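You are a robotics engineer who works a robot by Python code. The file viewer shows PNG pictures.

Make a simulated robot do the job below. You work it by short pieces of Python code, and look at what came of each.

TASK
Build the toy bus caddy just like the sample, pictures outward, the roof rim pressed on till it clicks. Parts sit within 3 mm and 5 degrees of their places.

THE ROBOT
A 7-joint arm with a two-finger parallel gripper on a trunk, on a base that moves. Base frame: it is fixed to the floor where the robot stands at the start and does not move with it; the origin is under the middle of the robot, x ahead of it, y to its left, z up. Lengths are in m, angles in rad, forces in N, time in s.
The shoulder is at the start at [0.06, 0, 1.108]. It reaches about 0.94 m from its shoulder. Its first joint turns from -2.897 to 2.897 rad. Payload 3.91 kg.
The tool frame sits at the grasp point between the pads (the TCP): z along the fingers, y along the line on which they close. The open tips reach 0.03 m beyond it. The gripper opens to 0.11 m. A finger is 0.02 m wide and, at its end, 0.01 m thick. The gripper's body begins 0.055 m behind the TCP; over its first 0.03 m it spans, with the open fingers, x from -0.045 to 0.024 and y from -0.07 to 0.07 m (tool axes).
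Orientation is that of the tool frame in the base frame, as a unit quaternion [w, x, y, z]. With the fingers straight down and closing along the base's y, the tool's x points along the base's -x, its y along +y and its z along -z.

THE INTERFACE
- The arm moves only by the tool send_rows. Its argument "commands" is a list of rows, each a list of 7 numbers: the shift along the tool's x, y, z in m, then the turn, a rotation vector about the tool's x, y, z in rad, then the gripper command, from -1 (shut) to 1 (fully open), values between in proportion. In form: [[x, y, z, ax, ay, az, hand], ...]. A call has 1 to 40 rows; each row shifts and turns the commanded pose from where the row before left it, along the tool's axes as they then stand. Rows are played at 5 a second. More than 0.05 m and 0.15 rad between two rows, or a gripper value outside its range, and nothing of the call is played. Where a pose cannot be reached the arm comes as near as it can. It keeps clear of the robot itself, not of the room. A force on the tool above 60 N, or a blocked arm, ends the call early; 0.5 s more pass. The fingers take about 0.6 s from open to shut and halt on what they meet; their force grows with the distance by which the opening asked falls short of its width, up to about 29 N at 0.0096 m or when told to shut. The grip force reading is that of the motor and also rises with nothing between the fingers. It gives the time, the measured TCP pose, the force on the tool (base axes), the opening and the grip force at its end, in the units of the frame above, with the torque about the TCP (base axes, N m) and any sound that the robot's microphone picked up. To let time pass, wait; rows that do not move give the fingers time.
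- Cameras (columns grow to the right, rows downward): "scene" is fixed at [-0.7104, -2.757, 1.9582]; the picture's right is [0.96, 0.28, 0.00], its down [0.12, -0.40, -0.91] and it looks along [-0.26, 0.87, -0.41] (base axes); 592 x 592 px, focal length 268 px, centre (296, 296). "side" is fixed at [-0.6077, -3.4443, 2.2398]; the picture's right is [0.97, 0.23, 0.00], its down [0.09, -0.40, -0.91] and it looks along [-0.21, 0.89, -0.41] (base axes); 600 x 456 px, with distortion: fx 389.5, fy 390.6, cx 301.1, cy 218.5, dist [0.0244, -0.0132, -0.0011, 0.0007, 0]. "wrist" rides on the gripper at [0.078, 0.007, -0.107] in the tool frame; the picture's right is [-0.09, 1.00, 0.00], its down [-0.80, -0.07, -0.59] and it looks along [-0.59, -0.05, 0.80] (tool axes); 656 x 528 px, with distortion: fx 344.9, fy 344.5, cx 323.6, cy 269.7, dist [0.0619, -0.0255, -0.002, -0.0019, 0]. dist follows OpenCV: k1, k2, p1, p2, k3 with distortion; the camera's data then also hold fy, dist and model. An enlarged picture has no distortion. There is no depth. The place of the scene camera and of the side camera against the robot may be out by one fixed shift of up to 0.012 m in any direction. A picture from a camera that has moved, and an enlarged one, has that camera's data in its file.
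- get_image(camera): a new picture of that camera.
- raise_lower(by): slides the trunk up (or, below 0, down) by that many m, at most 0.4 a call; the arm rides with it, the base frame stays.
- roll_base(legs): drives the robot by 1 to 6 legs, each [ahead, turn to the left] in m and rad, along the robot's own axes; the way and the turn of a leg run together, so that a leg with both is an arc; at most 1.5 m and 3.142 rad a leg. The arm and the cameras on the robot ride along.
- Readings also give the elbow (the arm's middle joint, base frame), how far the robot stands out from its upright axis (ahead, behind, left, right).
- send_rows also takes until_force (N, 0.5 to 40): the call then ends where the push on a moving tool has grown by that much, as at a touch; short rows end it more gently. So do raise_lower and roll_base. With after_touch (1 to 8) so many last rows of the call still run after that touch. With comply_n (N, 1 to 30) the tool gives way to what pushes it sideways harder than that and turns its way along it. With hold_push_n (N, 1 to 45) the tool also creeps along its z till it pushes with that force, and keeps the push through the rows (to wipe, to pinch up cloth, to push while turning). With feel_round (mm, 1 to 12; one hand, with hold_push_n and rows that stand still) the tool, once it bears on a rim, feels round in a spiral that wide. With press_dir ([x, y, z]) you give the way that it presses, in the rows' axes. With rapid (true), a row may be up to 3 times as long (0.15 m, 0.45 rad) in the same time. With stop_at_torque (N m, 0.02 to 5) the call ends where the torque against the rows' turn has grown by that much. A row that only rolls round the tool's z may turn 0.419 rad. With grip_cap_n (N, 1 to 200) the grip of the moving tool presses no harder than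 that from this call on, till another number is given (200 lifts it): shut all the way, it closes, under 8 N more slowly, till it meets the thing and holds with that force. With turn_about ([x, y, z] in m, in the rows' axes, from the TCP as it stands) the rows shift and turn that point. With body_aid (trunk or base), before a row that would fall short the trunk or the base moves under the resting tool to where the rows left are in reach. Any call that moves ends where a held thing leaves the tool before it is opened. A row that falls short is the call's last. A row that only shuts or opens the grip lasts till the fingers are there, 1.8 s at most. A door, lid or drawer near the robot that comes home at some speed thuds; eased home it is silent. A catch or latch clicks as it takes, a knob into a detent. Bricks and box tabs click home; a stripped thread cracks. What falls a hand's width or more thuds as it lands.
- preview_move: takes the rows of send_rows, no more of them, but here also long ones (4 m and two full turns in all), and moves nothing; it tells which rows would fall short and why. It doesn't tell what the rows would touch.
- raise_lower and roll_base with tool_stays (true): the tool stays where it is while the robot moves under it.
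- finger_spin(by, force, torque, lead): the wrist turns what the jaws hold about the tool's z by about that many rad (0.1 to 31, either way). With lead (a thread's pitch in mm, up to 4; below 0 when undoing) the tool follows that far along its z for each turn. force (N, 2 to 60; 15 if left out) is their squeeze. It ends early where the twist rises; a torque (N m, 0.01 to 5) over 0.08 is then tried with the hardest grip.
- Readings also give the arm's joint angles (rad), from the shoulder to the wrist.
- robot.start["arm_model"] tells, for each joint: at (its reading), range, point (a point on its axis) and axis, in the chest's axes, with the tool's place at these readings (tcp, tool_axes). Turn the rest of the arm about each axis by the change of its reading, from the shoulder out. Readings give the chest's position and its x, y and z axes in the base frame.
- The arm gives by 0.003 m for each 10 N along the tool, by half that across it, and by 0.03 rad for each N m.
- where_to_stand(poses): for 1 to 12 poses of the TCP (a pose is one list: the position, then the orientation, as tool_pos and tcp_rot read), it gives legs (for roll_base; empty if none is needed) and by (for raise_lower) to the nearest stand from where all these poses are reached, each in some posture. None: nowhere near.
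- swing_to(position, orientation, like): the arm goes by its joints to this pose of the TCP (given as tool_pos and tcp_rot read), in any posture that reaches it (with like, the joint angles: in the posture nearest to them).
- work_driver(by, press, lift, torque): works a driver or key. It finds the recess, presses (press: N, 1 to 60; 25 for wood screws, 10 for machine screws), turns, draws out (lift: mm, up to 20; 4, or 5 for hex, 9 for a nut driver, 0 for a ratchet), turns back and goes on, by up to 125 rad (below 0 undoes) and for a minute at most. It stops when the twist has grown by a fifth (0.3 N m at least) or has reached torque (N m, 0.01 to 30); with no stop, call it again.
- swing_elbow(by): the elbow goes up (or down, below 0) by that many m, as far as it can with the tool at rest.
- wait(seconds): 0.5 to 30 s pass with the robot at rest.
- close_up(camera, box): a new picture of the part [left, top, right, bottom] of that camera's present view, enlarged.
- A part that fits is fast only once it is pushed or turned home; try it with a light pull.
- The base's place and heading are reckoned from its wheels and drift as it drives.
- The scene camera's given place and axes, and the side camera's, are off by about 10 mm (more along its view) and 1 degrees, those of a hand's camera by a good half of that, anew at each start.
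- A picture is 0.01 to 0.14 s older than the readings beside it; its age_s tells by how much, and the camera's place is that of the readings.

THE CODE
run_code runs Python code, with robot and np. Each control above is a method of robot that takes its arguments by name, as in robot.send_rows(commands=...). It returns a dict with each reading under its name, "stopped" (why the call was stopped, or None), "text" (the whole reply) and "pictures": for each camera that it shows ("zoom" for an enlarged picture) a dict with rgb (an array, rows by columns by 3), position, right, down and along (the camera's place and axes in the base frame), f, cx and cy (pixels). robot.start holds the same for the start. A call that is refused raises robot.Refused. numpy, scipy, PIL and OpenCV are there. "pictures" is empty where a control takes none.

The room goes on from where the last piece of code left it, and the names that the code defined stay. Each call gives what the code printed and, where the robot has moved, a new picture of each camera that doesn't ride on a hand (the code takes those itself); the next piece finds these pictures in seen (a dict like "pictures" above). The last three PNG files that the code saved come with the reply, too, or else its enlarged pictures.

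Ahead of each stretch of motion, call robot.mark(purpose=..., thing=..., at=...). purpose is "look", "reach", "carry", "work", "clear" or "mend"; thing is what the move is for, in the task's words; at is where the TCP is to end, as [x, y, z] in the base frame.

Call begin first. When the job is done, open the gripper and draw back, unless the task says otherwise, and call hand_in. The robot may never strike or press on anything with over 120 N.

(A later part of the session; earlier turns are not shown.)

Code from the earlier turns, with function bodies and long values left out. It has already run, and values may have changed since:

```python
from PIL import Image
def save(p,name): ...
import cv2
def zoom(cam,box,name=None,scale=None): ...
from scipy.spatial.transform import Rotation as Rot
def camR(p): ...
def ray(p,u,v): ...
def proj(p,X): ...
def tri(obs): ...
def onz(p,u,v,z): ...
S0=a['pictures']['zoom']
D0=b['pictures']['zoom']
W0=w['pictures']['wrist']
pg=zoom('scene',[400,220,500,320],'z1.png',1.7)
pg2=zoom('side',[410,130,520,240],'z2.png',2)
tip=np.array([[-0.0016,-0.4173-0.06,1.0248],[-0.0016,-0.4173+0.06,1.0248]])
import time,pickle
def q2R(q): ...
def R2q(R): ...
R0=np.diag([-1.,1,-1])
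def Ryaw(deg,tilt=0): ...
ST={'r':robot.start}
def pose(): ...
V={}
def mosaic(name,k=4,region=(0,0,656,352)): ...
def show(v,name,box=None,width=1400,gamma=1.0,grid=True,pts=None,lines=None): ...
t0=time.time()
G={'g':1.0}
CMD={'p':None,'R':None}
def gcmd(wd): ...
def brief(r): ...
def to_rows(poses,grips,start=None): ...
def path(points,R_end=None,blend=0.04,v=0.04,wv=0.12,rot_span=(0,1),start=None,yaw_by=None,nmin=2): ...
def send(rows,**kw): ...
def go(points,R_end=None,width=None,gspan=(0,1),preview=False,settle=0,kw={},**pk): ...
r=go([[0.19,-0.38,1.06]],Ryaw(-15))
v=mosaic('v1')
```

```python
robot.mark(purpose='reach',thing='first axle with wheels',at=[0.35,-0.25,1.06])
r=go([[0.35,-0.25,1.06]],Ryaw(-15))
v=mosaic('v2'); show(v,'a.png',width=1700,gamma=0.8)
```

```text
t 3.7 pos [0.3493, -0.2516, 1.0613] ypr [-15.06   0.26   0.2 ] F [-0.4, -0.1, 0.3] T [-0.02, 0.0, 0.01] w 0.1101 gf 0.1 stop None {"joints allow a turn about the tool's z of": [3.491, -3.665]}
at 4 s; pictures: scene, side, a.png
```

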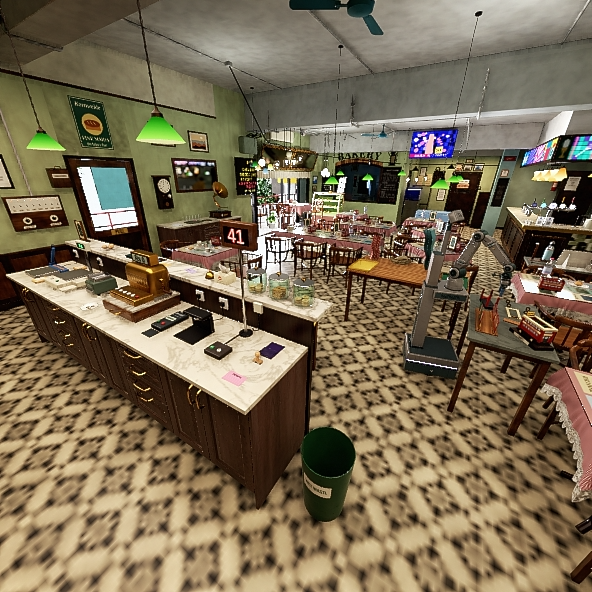

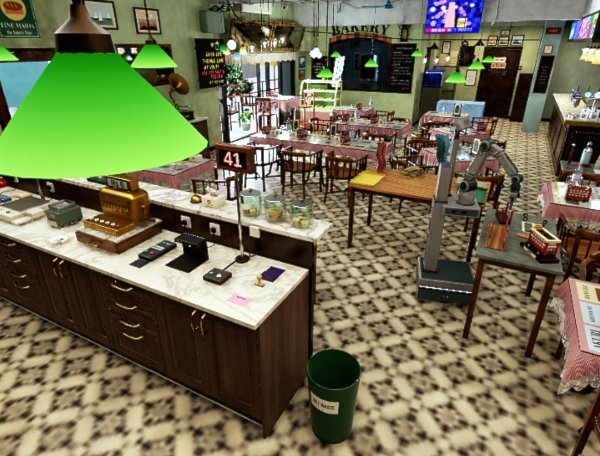

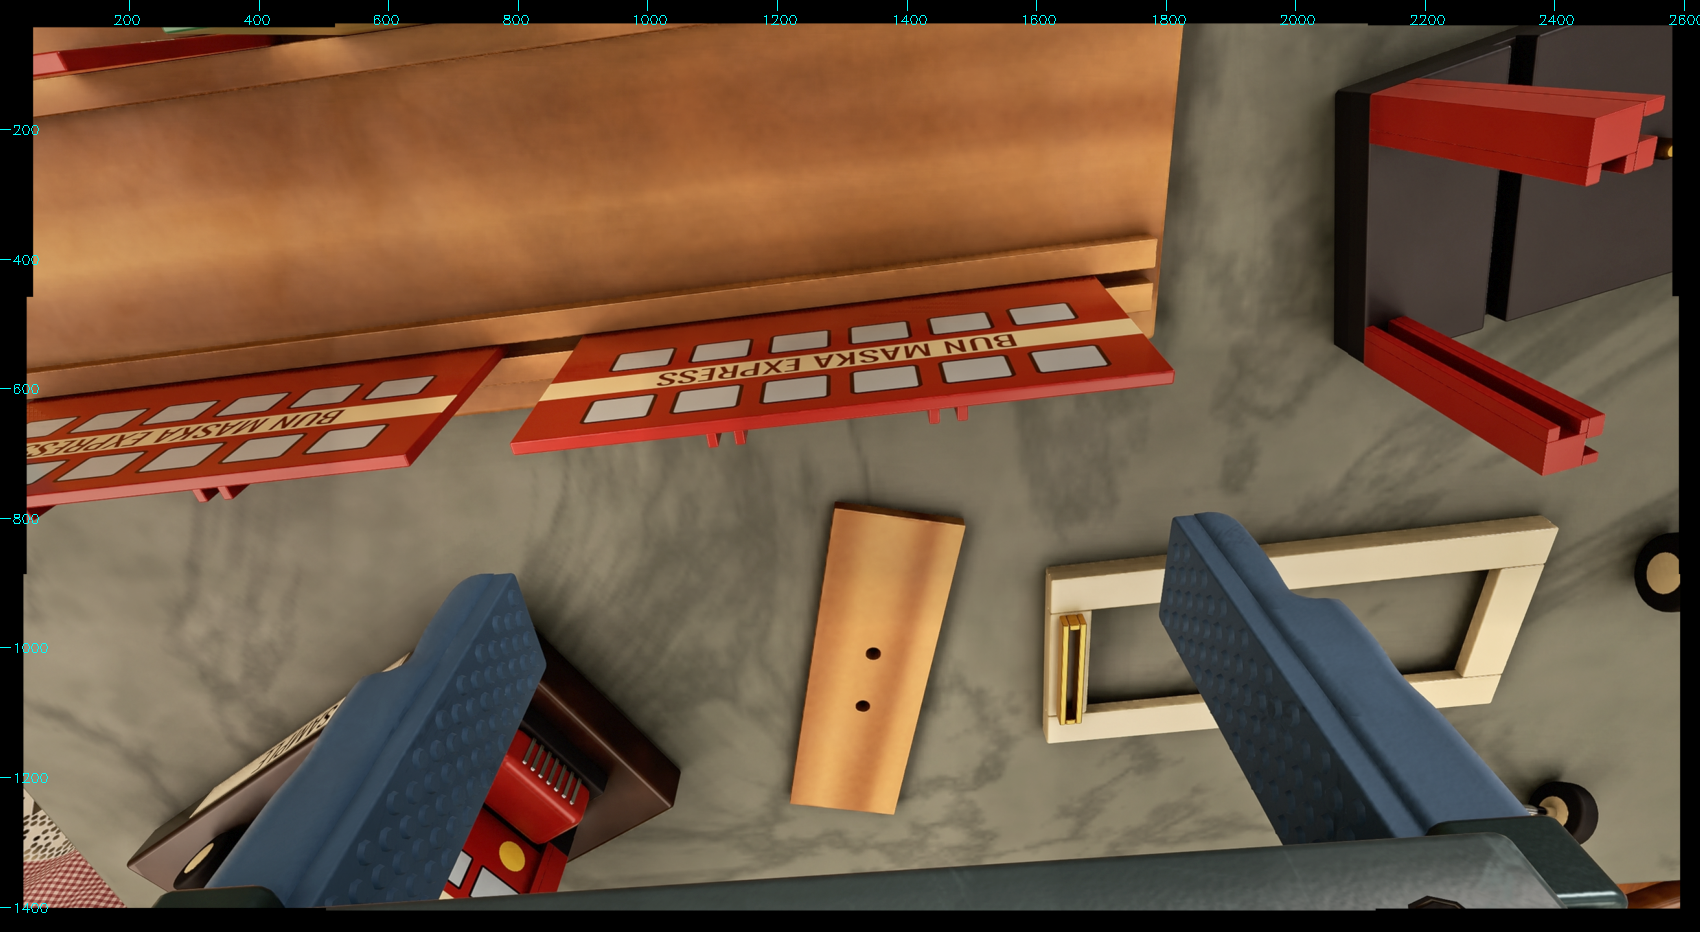

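```python
v0,v1,v2=V['v0'],V['v1'],V['v2']; s=2624/1700
print('side A corner',tri([(v1,1617*s,688*s),(v2,1173*s,373*s)]))
print('side A corner2',tri([(v1,1065*s,732*s),(v2,511*s,444*s)]))
print('hole',tri([(v1,1188*s,811*s),(v2,873*s,653*s)]))
print('sign',tri([(v1,439*s,434*s),(v0,591*2624/1600,704*2624/1600)]))
def corr(p,ref,X,uv):
    o,d=ray(ref,*uv); t=(X-o)/np.linalg.norm(X-o); Rc=Rot.from_rotvec(np.cross(d,t)).as_matrix()
    q=dict(p); 
    for k in ('right','down','along'): q[k]=Rc@p[k]
    return q
Xh=tri([(v1,1188*s,811*s),(v2,873*s,653*s)])[0]
Sc=corr(S0,S0,Xh,(291,278)); Dc=corr(D0,D0,Xh,(330,210))
zt=Xh[2]-0.006
for n,uv,uv2 in [('w1 near',(259,179),(324,131)),('w1 far',(254,157),(325,112)),('w2 near',(360,222),(400,160)),('w2 far',(373,202),(412,145))]:
    print(n,onz(Sc,*uv,zt+.019),onz(Dc,*uv2,zt+.019))
print('w1 near',onz(v2,1665*s,572*s,zt+.019),'w2 far in',onz(v2,1550*s,811*s,zt+.019))
for n,uv in [('FL',(112,81)),('FR',(163,88)),('RL',(145,126)),('RR',(201,134))]: print(n,onz(Sc,*uv,zt+.135))
print('RR top',tri([(Sc,201,134),(v2,1570*s,445*s)]),'RL top',tri([(Sc,145,126),(v2,1620*s,140*s)]))
```

```text
side A corner (array([ 0.3761, -0.1645,  0.9189]), [0.0005, 0.0005])
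side A corner2 (array([ 0.3311, -0.3458,  0.9178]), [0.0004, 0.0004])
hole (array([ 0.5029, -0.2907,  0.8097]), [0.0002, 0.0002])
sign (array([ 0.1771, -0.5334,  0.8403]), [0.0007, 0.0007])
w1 near [0.5749 0.0432 0.8227] [0.5758 0.0452 0.8227]
w1 far [0.6004 0.1376 0.8227] [0.6029 0.1449 0.8227]
w2 near [ 0.663  -0.086   0.8227] [ 0.6766 -0.0666  0.8227]
w2 far [ 0.7136 -0.0003  0.8227] [0.7195 0.0114 0.8227]
w1 near [0.5733 0.0484 0.8227] w2 far in [0.7118 0.0152 0.8227]
FL [0.3581 0.1171 0.9387]
FR [0.429  0.1074 0.9387]
RL [ 0.3487 -0.076   0.9387]
RR [ 0.4213 -0.0854  0.9387]
RR top (array([ 0.4277, -0.0687,  0.9321]), [0.0006, 0.0006]) RL top (array([ 0.3518, -0.0682,  0.9357]), [0.0001, 0.0001])
at 4 s; pictures: none, as the robot has not moved
```

```python
robot.mark(purpose='reach',thing='first axle with wheels',at=[0.41,0.0,1.03])
r=go([[0.41,0.0,1.03]],Ryaw(0),width=0.03)
v=mosaic('v3'); show(v,'a.png',width=1700,gamma=0.8)
```

```text
t 5.8 pos [0.4112, 0.0009, 1.0288] ypr [0.   0.11 0.  ] F [1.0, -1.0, 0.0] T [0.01, -0.01, 0.02] w 0.0297 gf 0.1 stop None {"joints allow a turn about the tool's z of": [2.967, -4.189]}
at 6 s; pictures: scene, side, a.png
```

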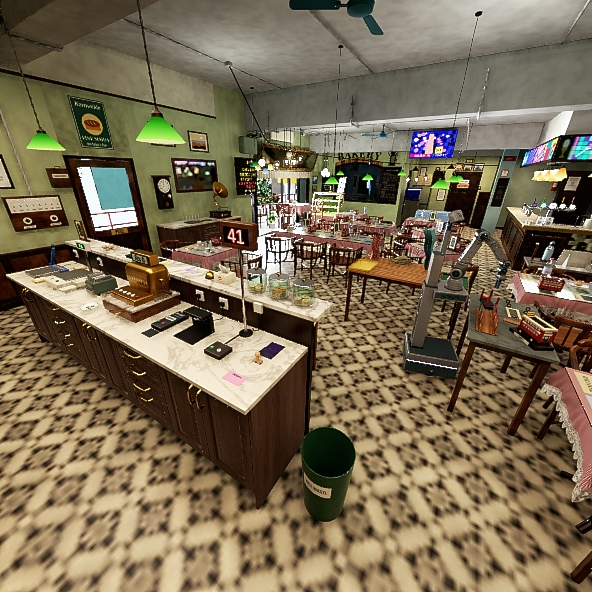

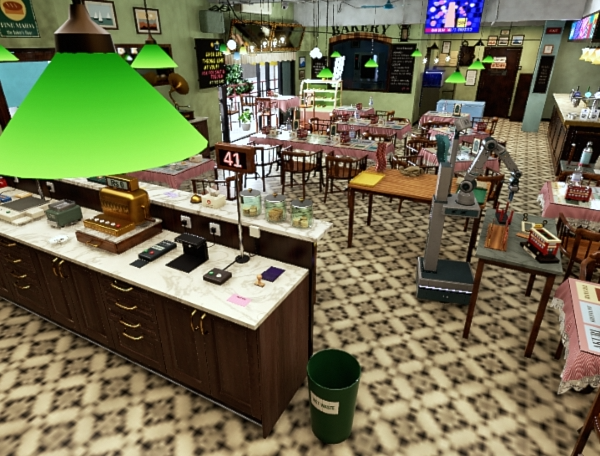

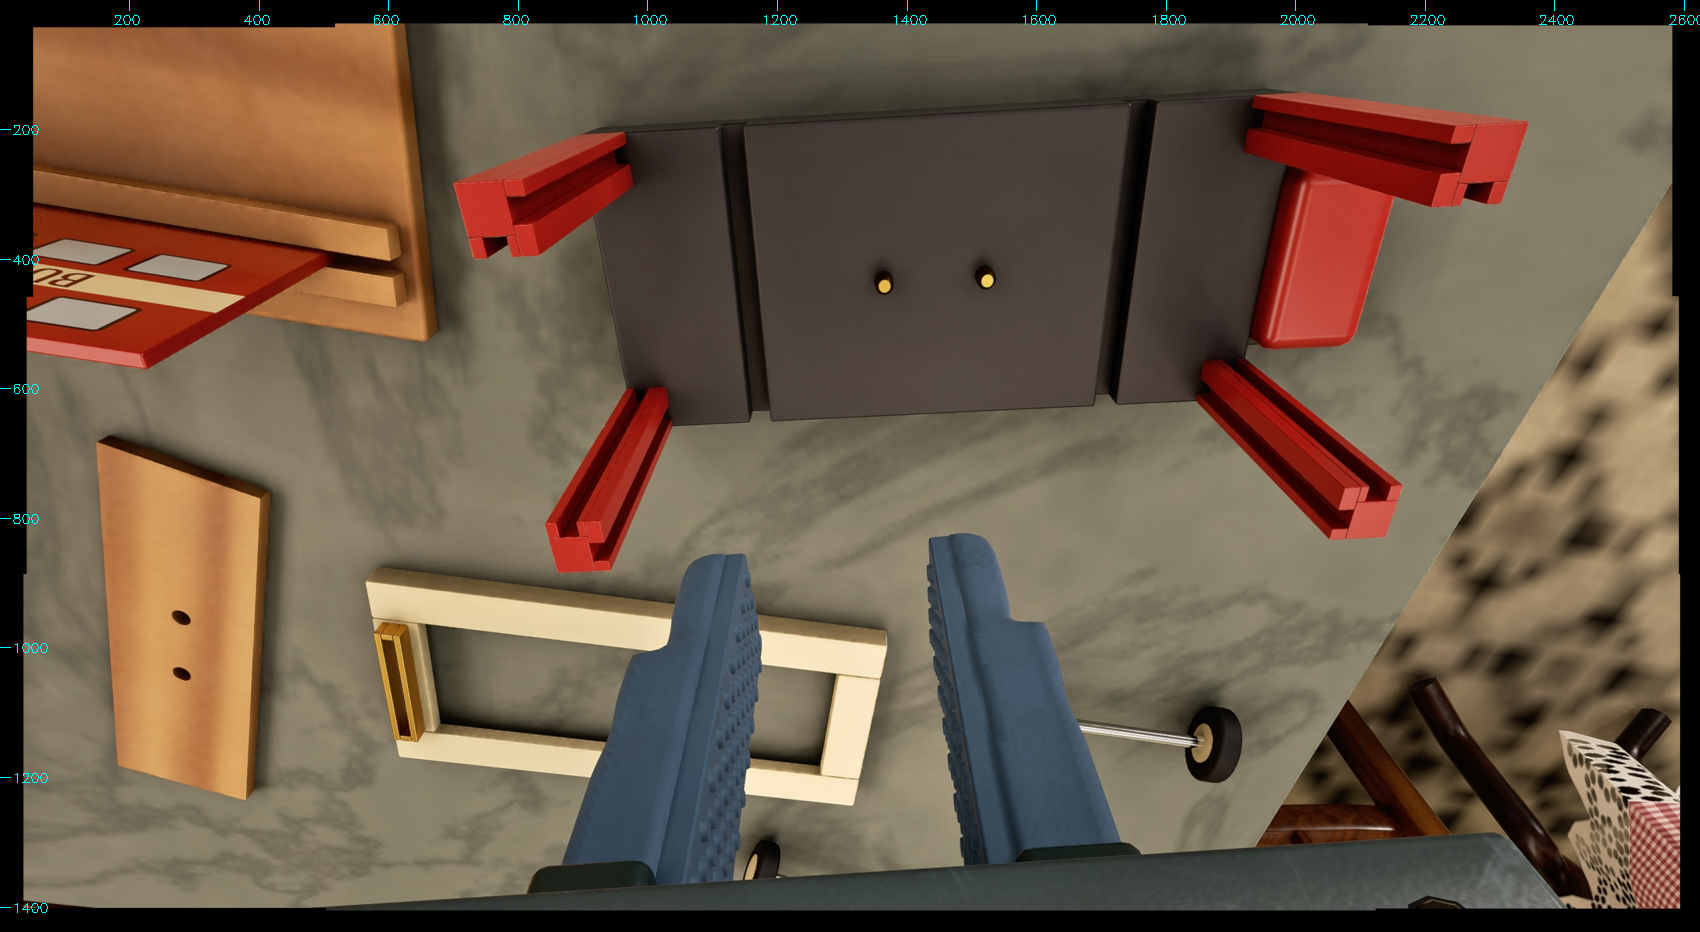

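```python
v3=V['v3']
for n,v in V.items(): print(n,v['tR'].T@(v['position']-v['tp']),Rot.from_matrix(v['tR'].T@camR(v)).as_rotvec())
c=proj(seen['scene'],[[0.41,0,1.1]])[0]; print(c)
pg3=zoom('scene',[int(c[0]-16),int(c[1]-18),int(c[0]+20),int(c[1]+18)],'z1.png',1.7)
c=proj(seen['side'],[[0.41,0,1.1]])[0]
pg4=zoom('side',[int(c[0]-20),int(c[1]-20),int(c[0]+24),int(c[1]+14)],'z2.png',2)
Image.fromarray(v3['raw']['rgb']).resize((1312,1056)).save('w.png')
```

```text
v0 [ 0.0786  0.0065 -0.1083] [-0.4818 -0.5247  1.5987]
v1 [ 0.0776  0.006  -0.107 ] [-0.4815 -0.5276  1.5989]
v2 [ 0.0777  0.0071 -0.107 ] [-0.4784 -0.5278  1.5968]
v3 [ 0.079   0.0062 -0.1072] [-0.4828 -0.5257  1.597 ]
[497.4906 276.2307]
at 6 s; pictures: z1.png, z2.png, w.png
```

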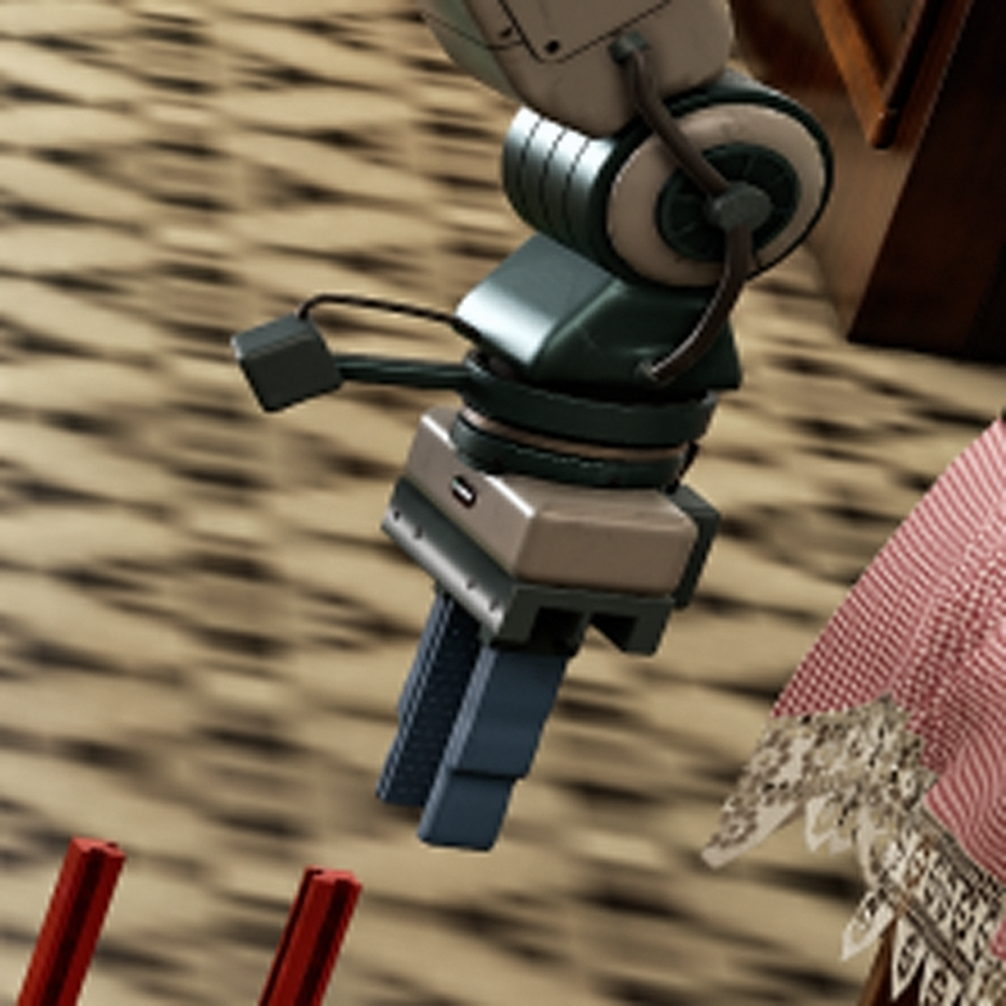

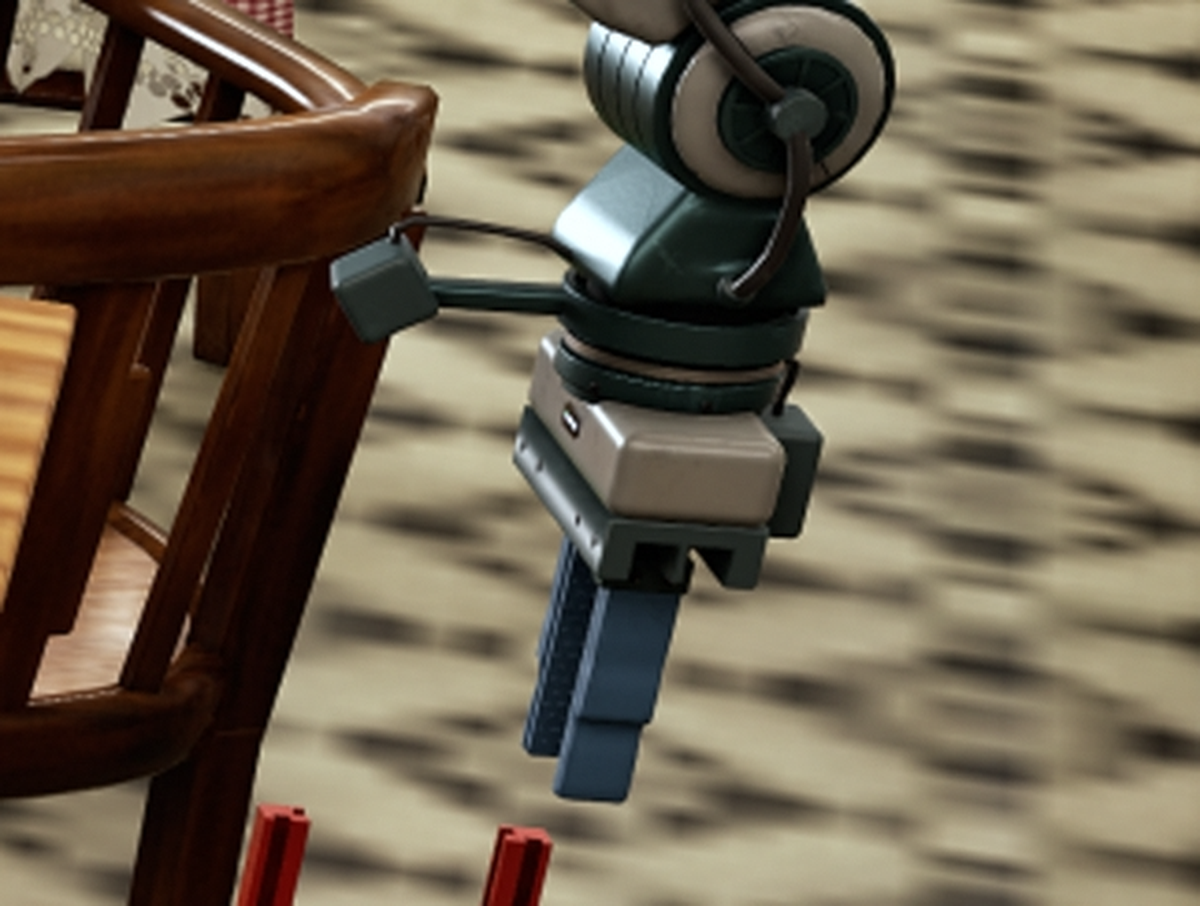

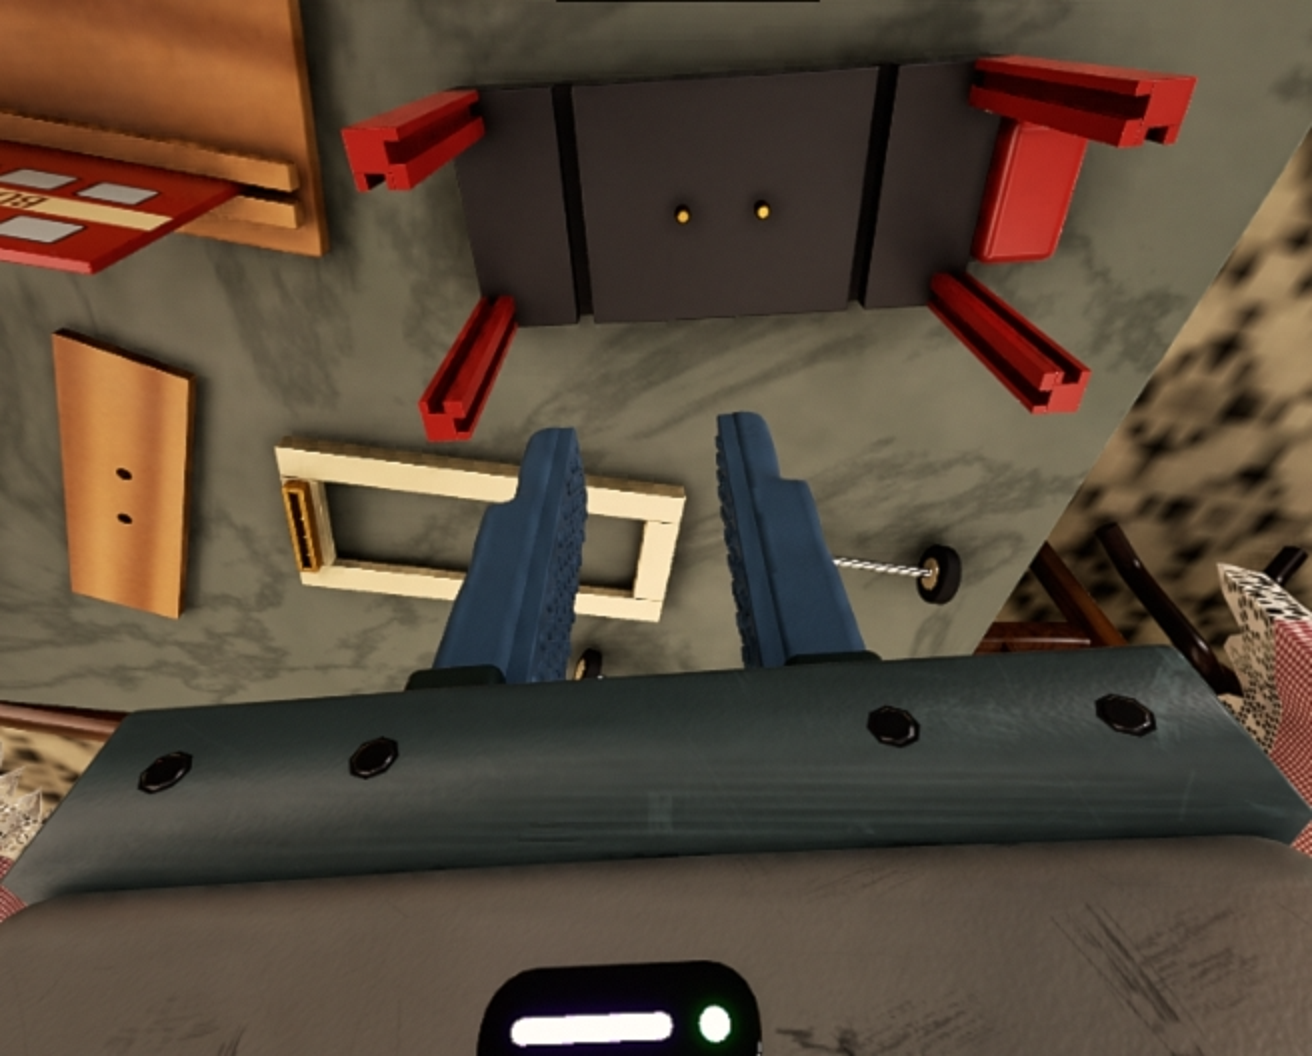

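```python
def crops(v,centers,name,half=90,cols=2,size=700,gamma=0.8,pts=None,lines=None):
    ims=[]
    for c in centers:
        vv=v
        if len(c)==3: vv=c[0]; c=c[1:]
        show(vv,'_t.jpg',(int(c[0])-half,int(c[1])-half,int(c[0])+half,int(c[1])+half),size,gamma,True,pts,lines); ims.append(LAST['im'])
    while len(ims)%cols: ims.append(np.zeros_like(ims[0]))
    Image.fromarray(np.vstack([np.hstack(ims[i:i+cols]) for i in range(0,len(ims),cols)])).save(name)
LAST={}
def show(v,name,box=None,width=1400,gamma=1.0,grid=True,pts=None,lines=None):
    img=v['rgb']
    if box is None: box=(0,0,img.shape[1],img.shape[0])
    l,t,r_,b_=[int(x) for x in box]; s=width/(r_-l)
    M=np.array([[s,0,-l*s],[0,s,-t*s]])
    src=img if s>0.7 else cv2.GaussianBlur(img,(0,0),0.4/s)
    im=cv2.warpAffine(src,M,(width,int(round((b_-t)*s))),flags=cv2.INTER_CUBIC)
    if gamma!=1: im=(255*(im/255.)**gamma).astype(np.uint8)
    im=np.ascontiguousarray(im)
    if grid:
        step=[x for x in (5,10,20,50,100,200,500) if x*s>=70][0]
        for x in range((l//step+1)*step,r_,step):
            X=int((x-l)*s); cv2.line(im,(X,0),(X,10),(0,255,255),1); cv2.putText(im,str(x),(X-16,24),0,0.45,(0,255,255),1)
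        for y in range((t//step+1)*step,b_,step):
            Y=int((y-t)*s); cv2.line(im,(0,Y),(10,Y),(0,255,255),1); cv2.putText(im,str(y),(12,Y+5),0,0.45,(0,255,255),1)
    if pts is not None:
        for u,vv in pts:
            if abs(u)<1e4 and abs(vv)<1e4: cv2.drawMarker(im,(int(round((u-l)*s)),int(round((vv-t)*s))),(0,255,0),cv2.MARKER_CROSS,9,1)
    if lines is not None:
        for L in lines:
            if np.abs(L).max()>2e4: continue
            P=np.round((np.array(L)-[l,t])*s*16).astype(np.int32); cv2.polylines(im,[P],False,(0,255,255),1,cv2.LINE_AA,4)
    LAST['im']=im
    if name.endswith('png'): Image.fromarray(im).save(name)
crops(v3,[(770,330),(2280,250),(890,840),(2110,790)],'a.png')
crops(v2,[(2500,230),(2430,680),(2130,160),(2130,520)],'b.png')
crops(v0,[(v0,790,960),(v0,1820,870),(v3,1130,920),(v3,1460,890)],'c.png',half=100)
```

```text
at 6 s; pictures: a.png, b.png, c.png
```

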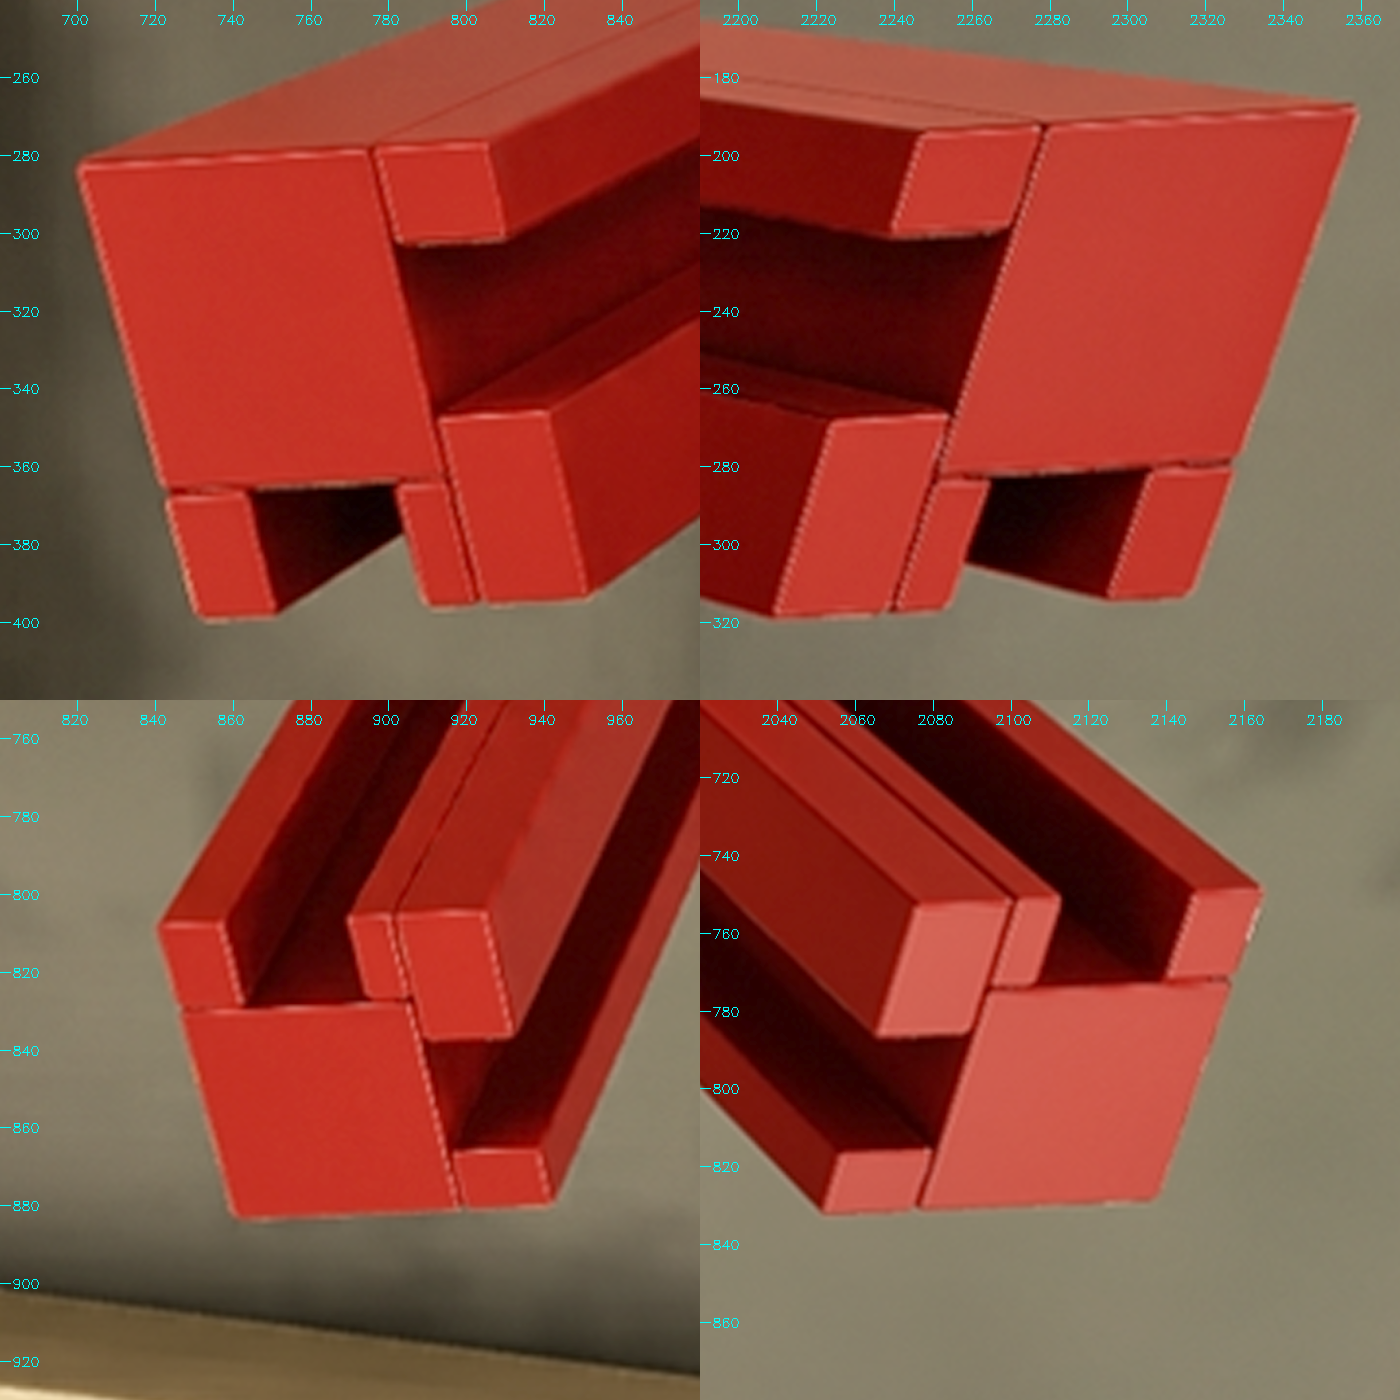

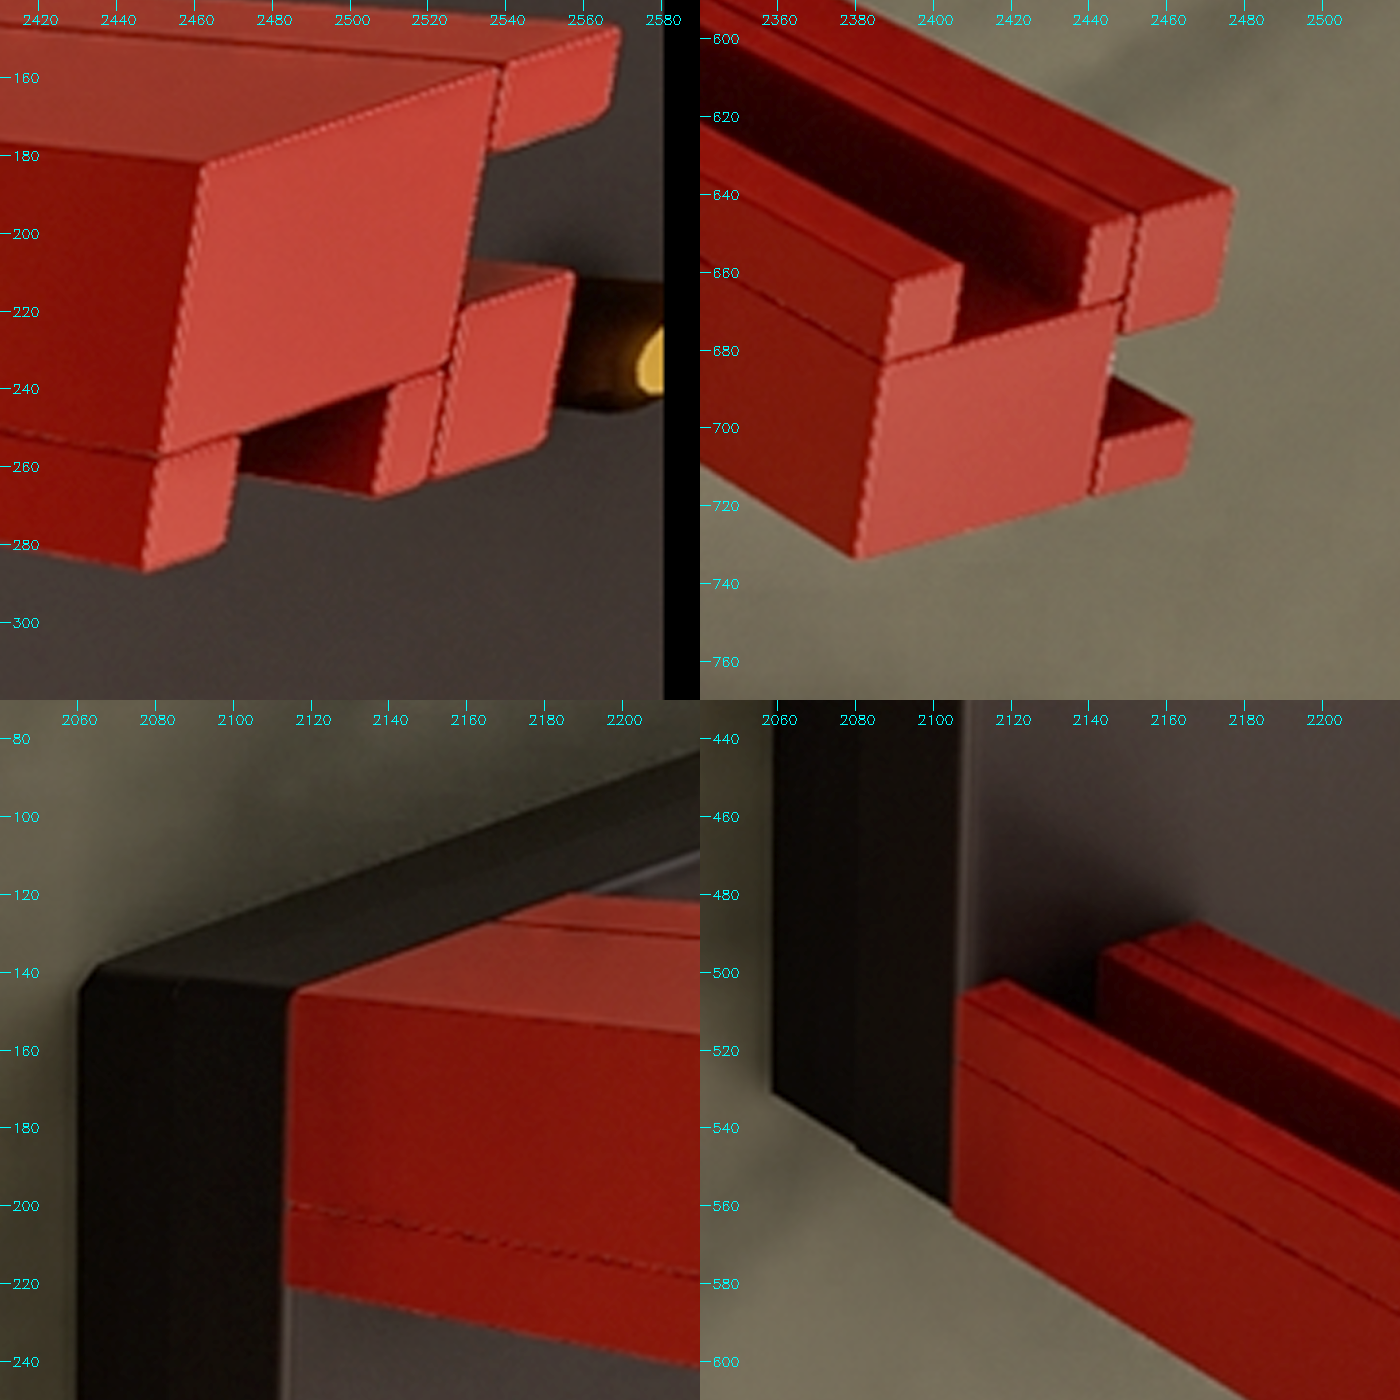

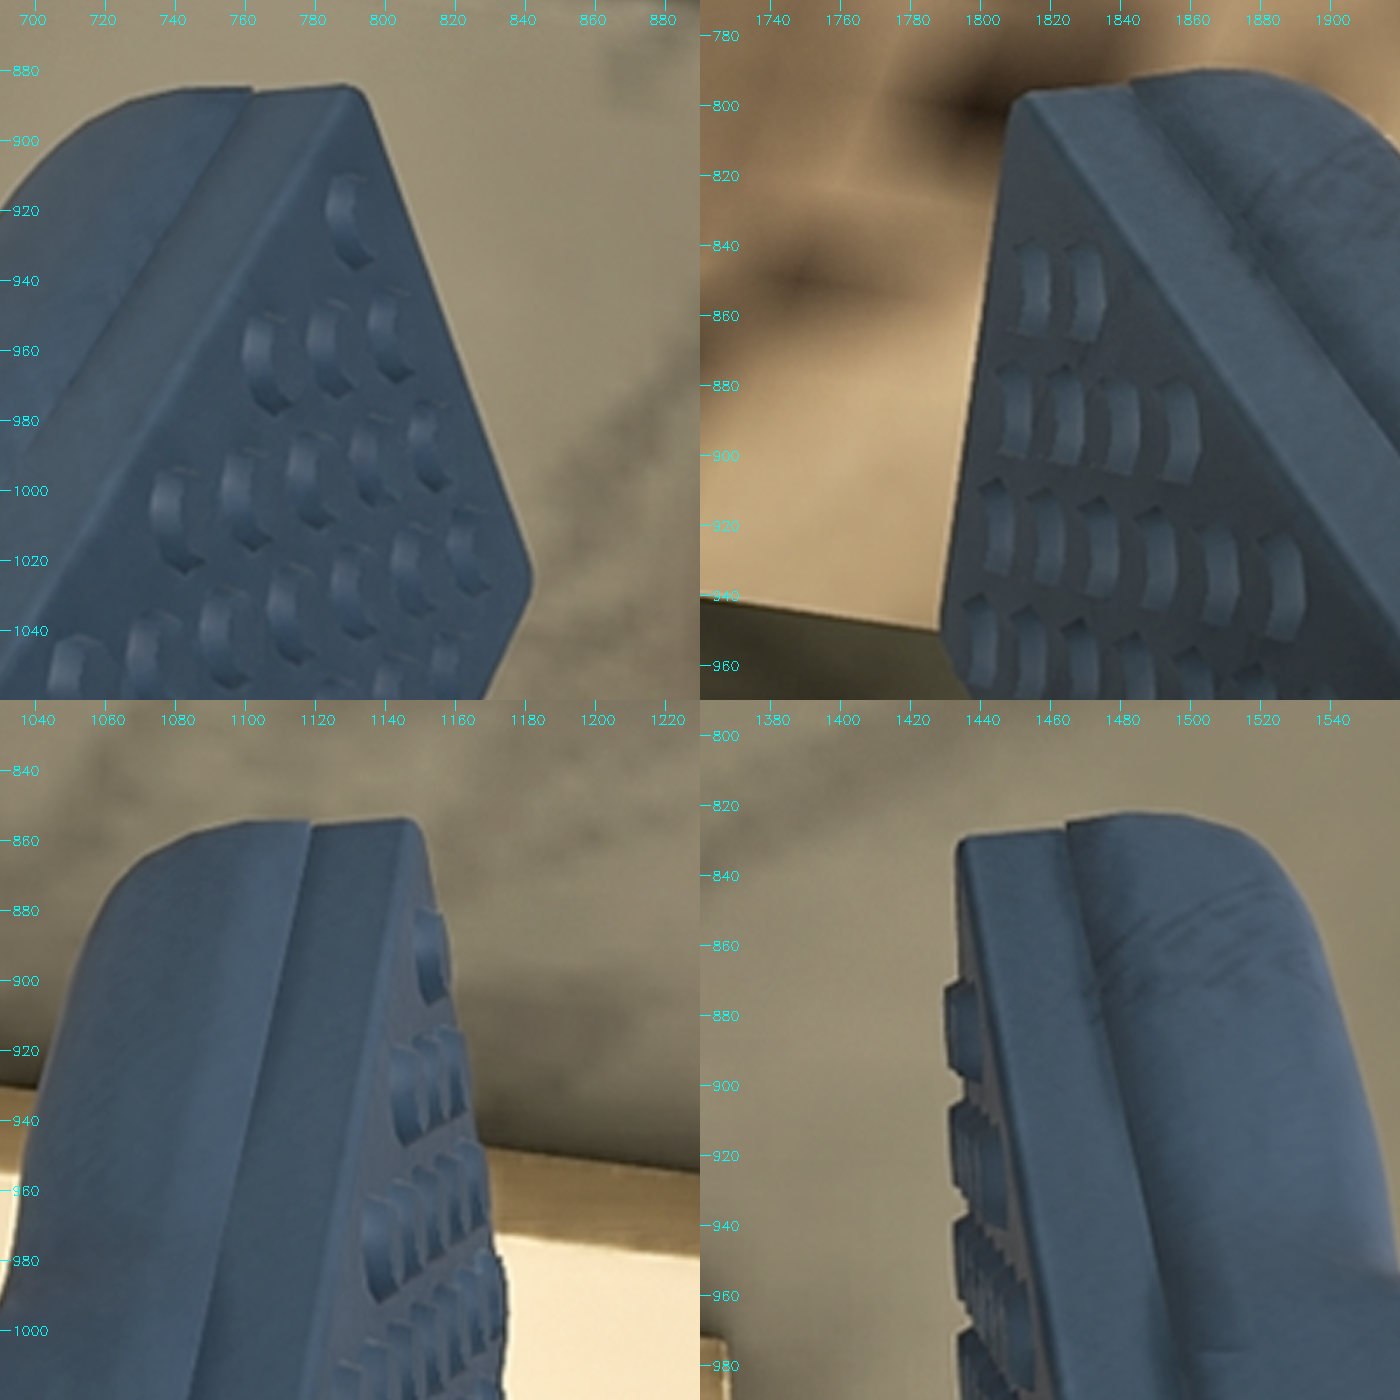

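```python
from scipy.optimize import least_squares
TC0=np.mean([v['tR'].T@(v['position']-v['tp']) for v in V.values()],0)
RC0=Rot.from_matrix([v['tR'].T@camR(v) for v in V.values()]).mean().as_matrix()
print(TC0,RC0.T)
toolcam=dict(position=TC0,right=RC0[:,0],down=RC0[:,1],along=RC0[:,2],f=v0['f'],cx=v0['cx'],cy=v0['cy'])
FO=[((1,-1,.1101),(792,883.7)),((-1,-1,.1101),(843.7,1026.3)),((1,1,.1101),(1809.7,796)),((-1,1,.1101),(1787.7,951.4)),((1,-1,.0297),(1149.1,853.1)),((1,1,.0297),(1432.9,828.9))]
for (sx,sy,wd),uv in FO: print(proj(toolcam,[sx*.01,sy*(wd/2+.0005),.03]),uv)
def rectify(v,z,x0=0.0,x1=0.95,y0=-0.75,y1=0.35,res=0.0004):
    Rc=camR(v); K=np.array([[v['f'],0,v['cx']],[0,v['f'],v['cy']],[0,0,1]])
    A=np.array([[res,0,x0-v['position'][0]],[0,res,y0-v['position'][1]],[0,0,z-v['position'][2]]]); H=K@Rc.T@A
    return cv2.warpPerspective(cv2.GaussianBlur(v['rgb'],(0,0),0.8),H,(int((x1-x0)/res),int((y1-y0)/res)),flags=cv2.WARP_INVERSE_MAP|cv2.INTER_LINEAR),H
ims=[rectify(V[n],0.802)[0] for n in ('v0','v1','v2','v3')]
Image.fromarray(cv2.resize(np.vstack([np.hstack(ims[:2]),np.hstack(ims[2:])]),None,fx=.3,fy=.3,interpolation=cv2.INTER_AREA)).save('a.png')
```

```text
[ 0.0782  0.0065 -0.1074] [[-0.089   0.996   0.0003]
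 [-0.8011 -0.0714 -0.5942]
 [-0.5919 -0.0531  0.8043]]
[[796.3989 876.8707]] (792, 883.7)
[[ 846.7033 1024.428 ]] (843.7, 1026.3)
[[1806.2781  795.0088]] (1809.7, 796)
[[1783.7688  954.0566]] (1787.7, 951.4)
[[1152.7597  847.9837]] (1149.1, 853.1)
[[1431.7191  825.371 ]] (1432.9, 828.9)
at 6 s; pictures: a.png
```

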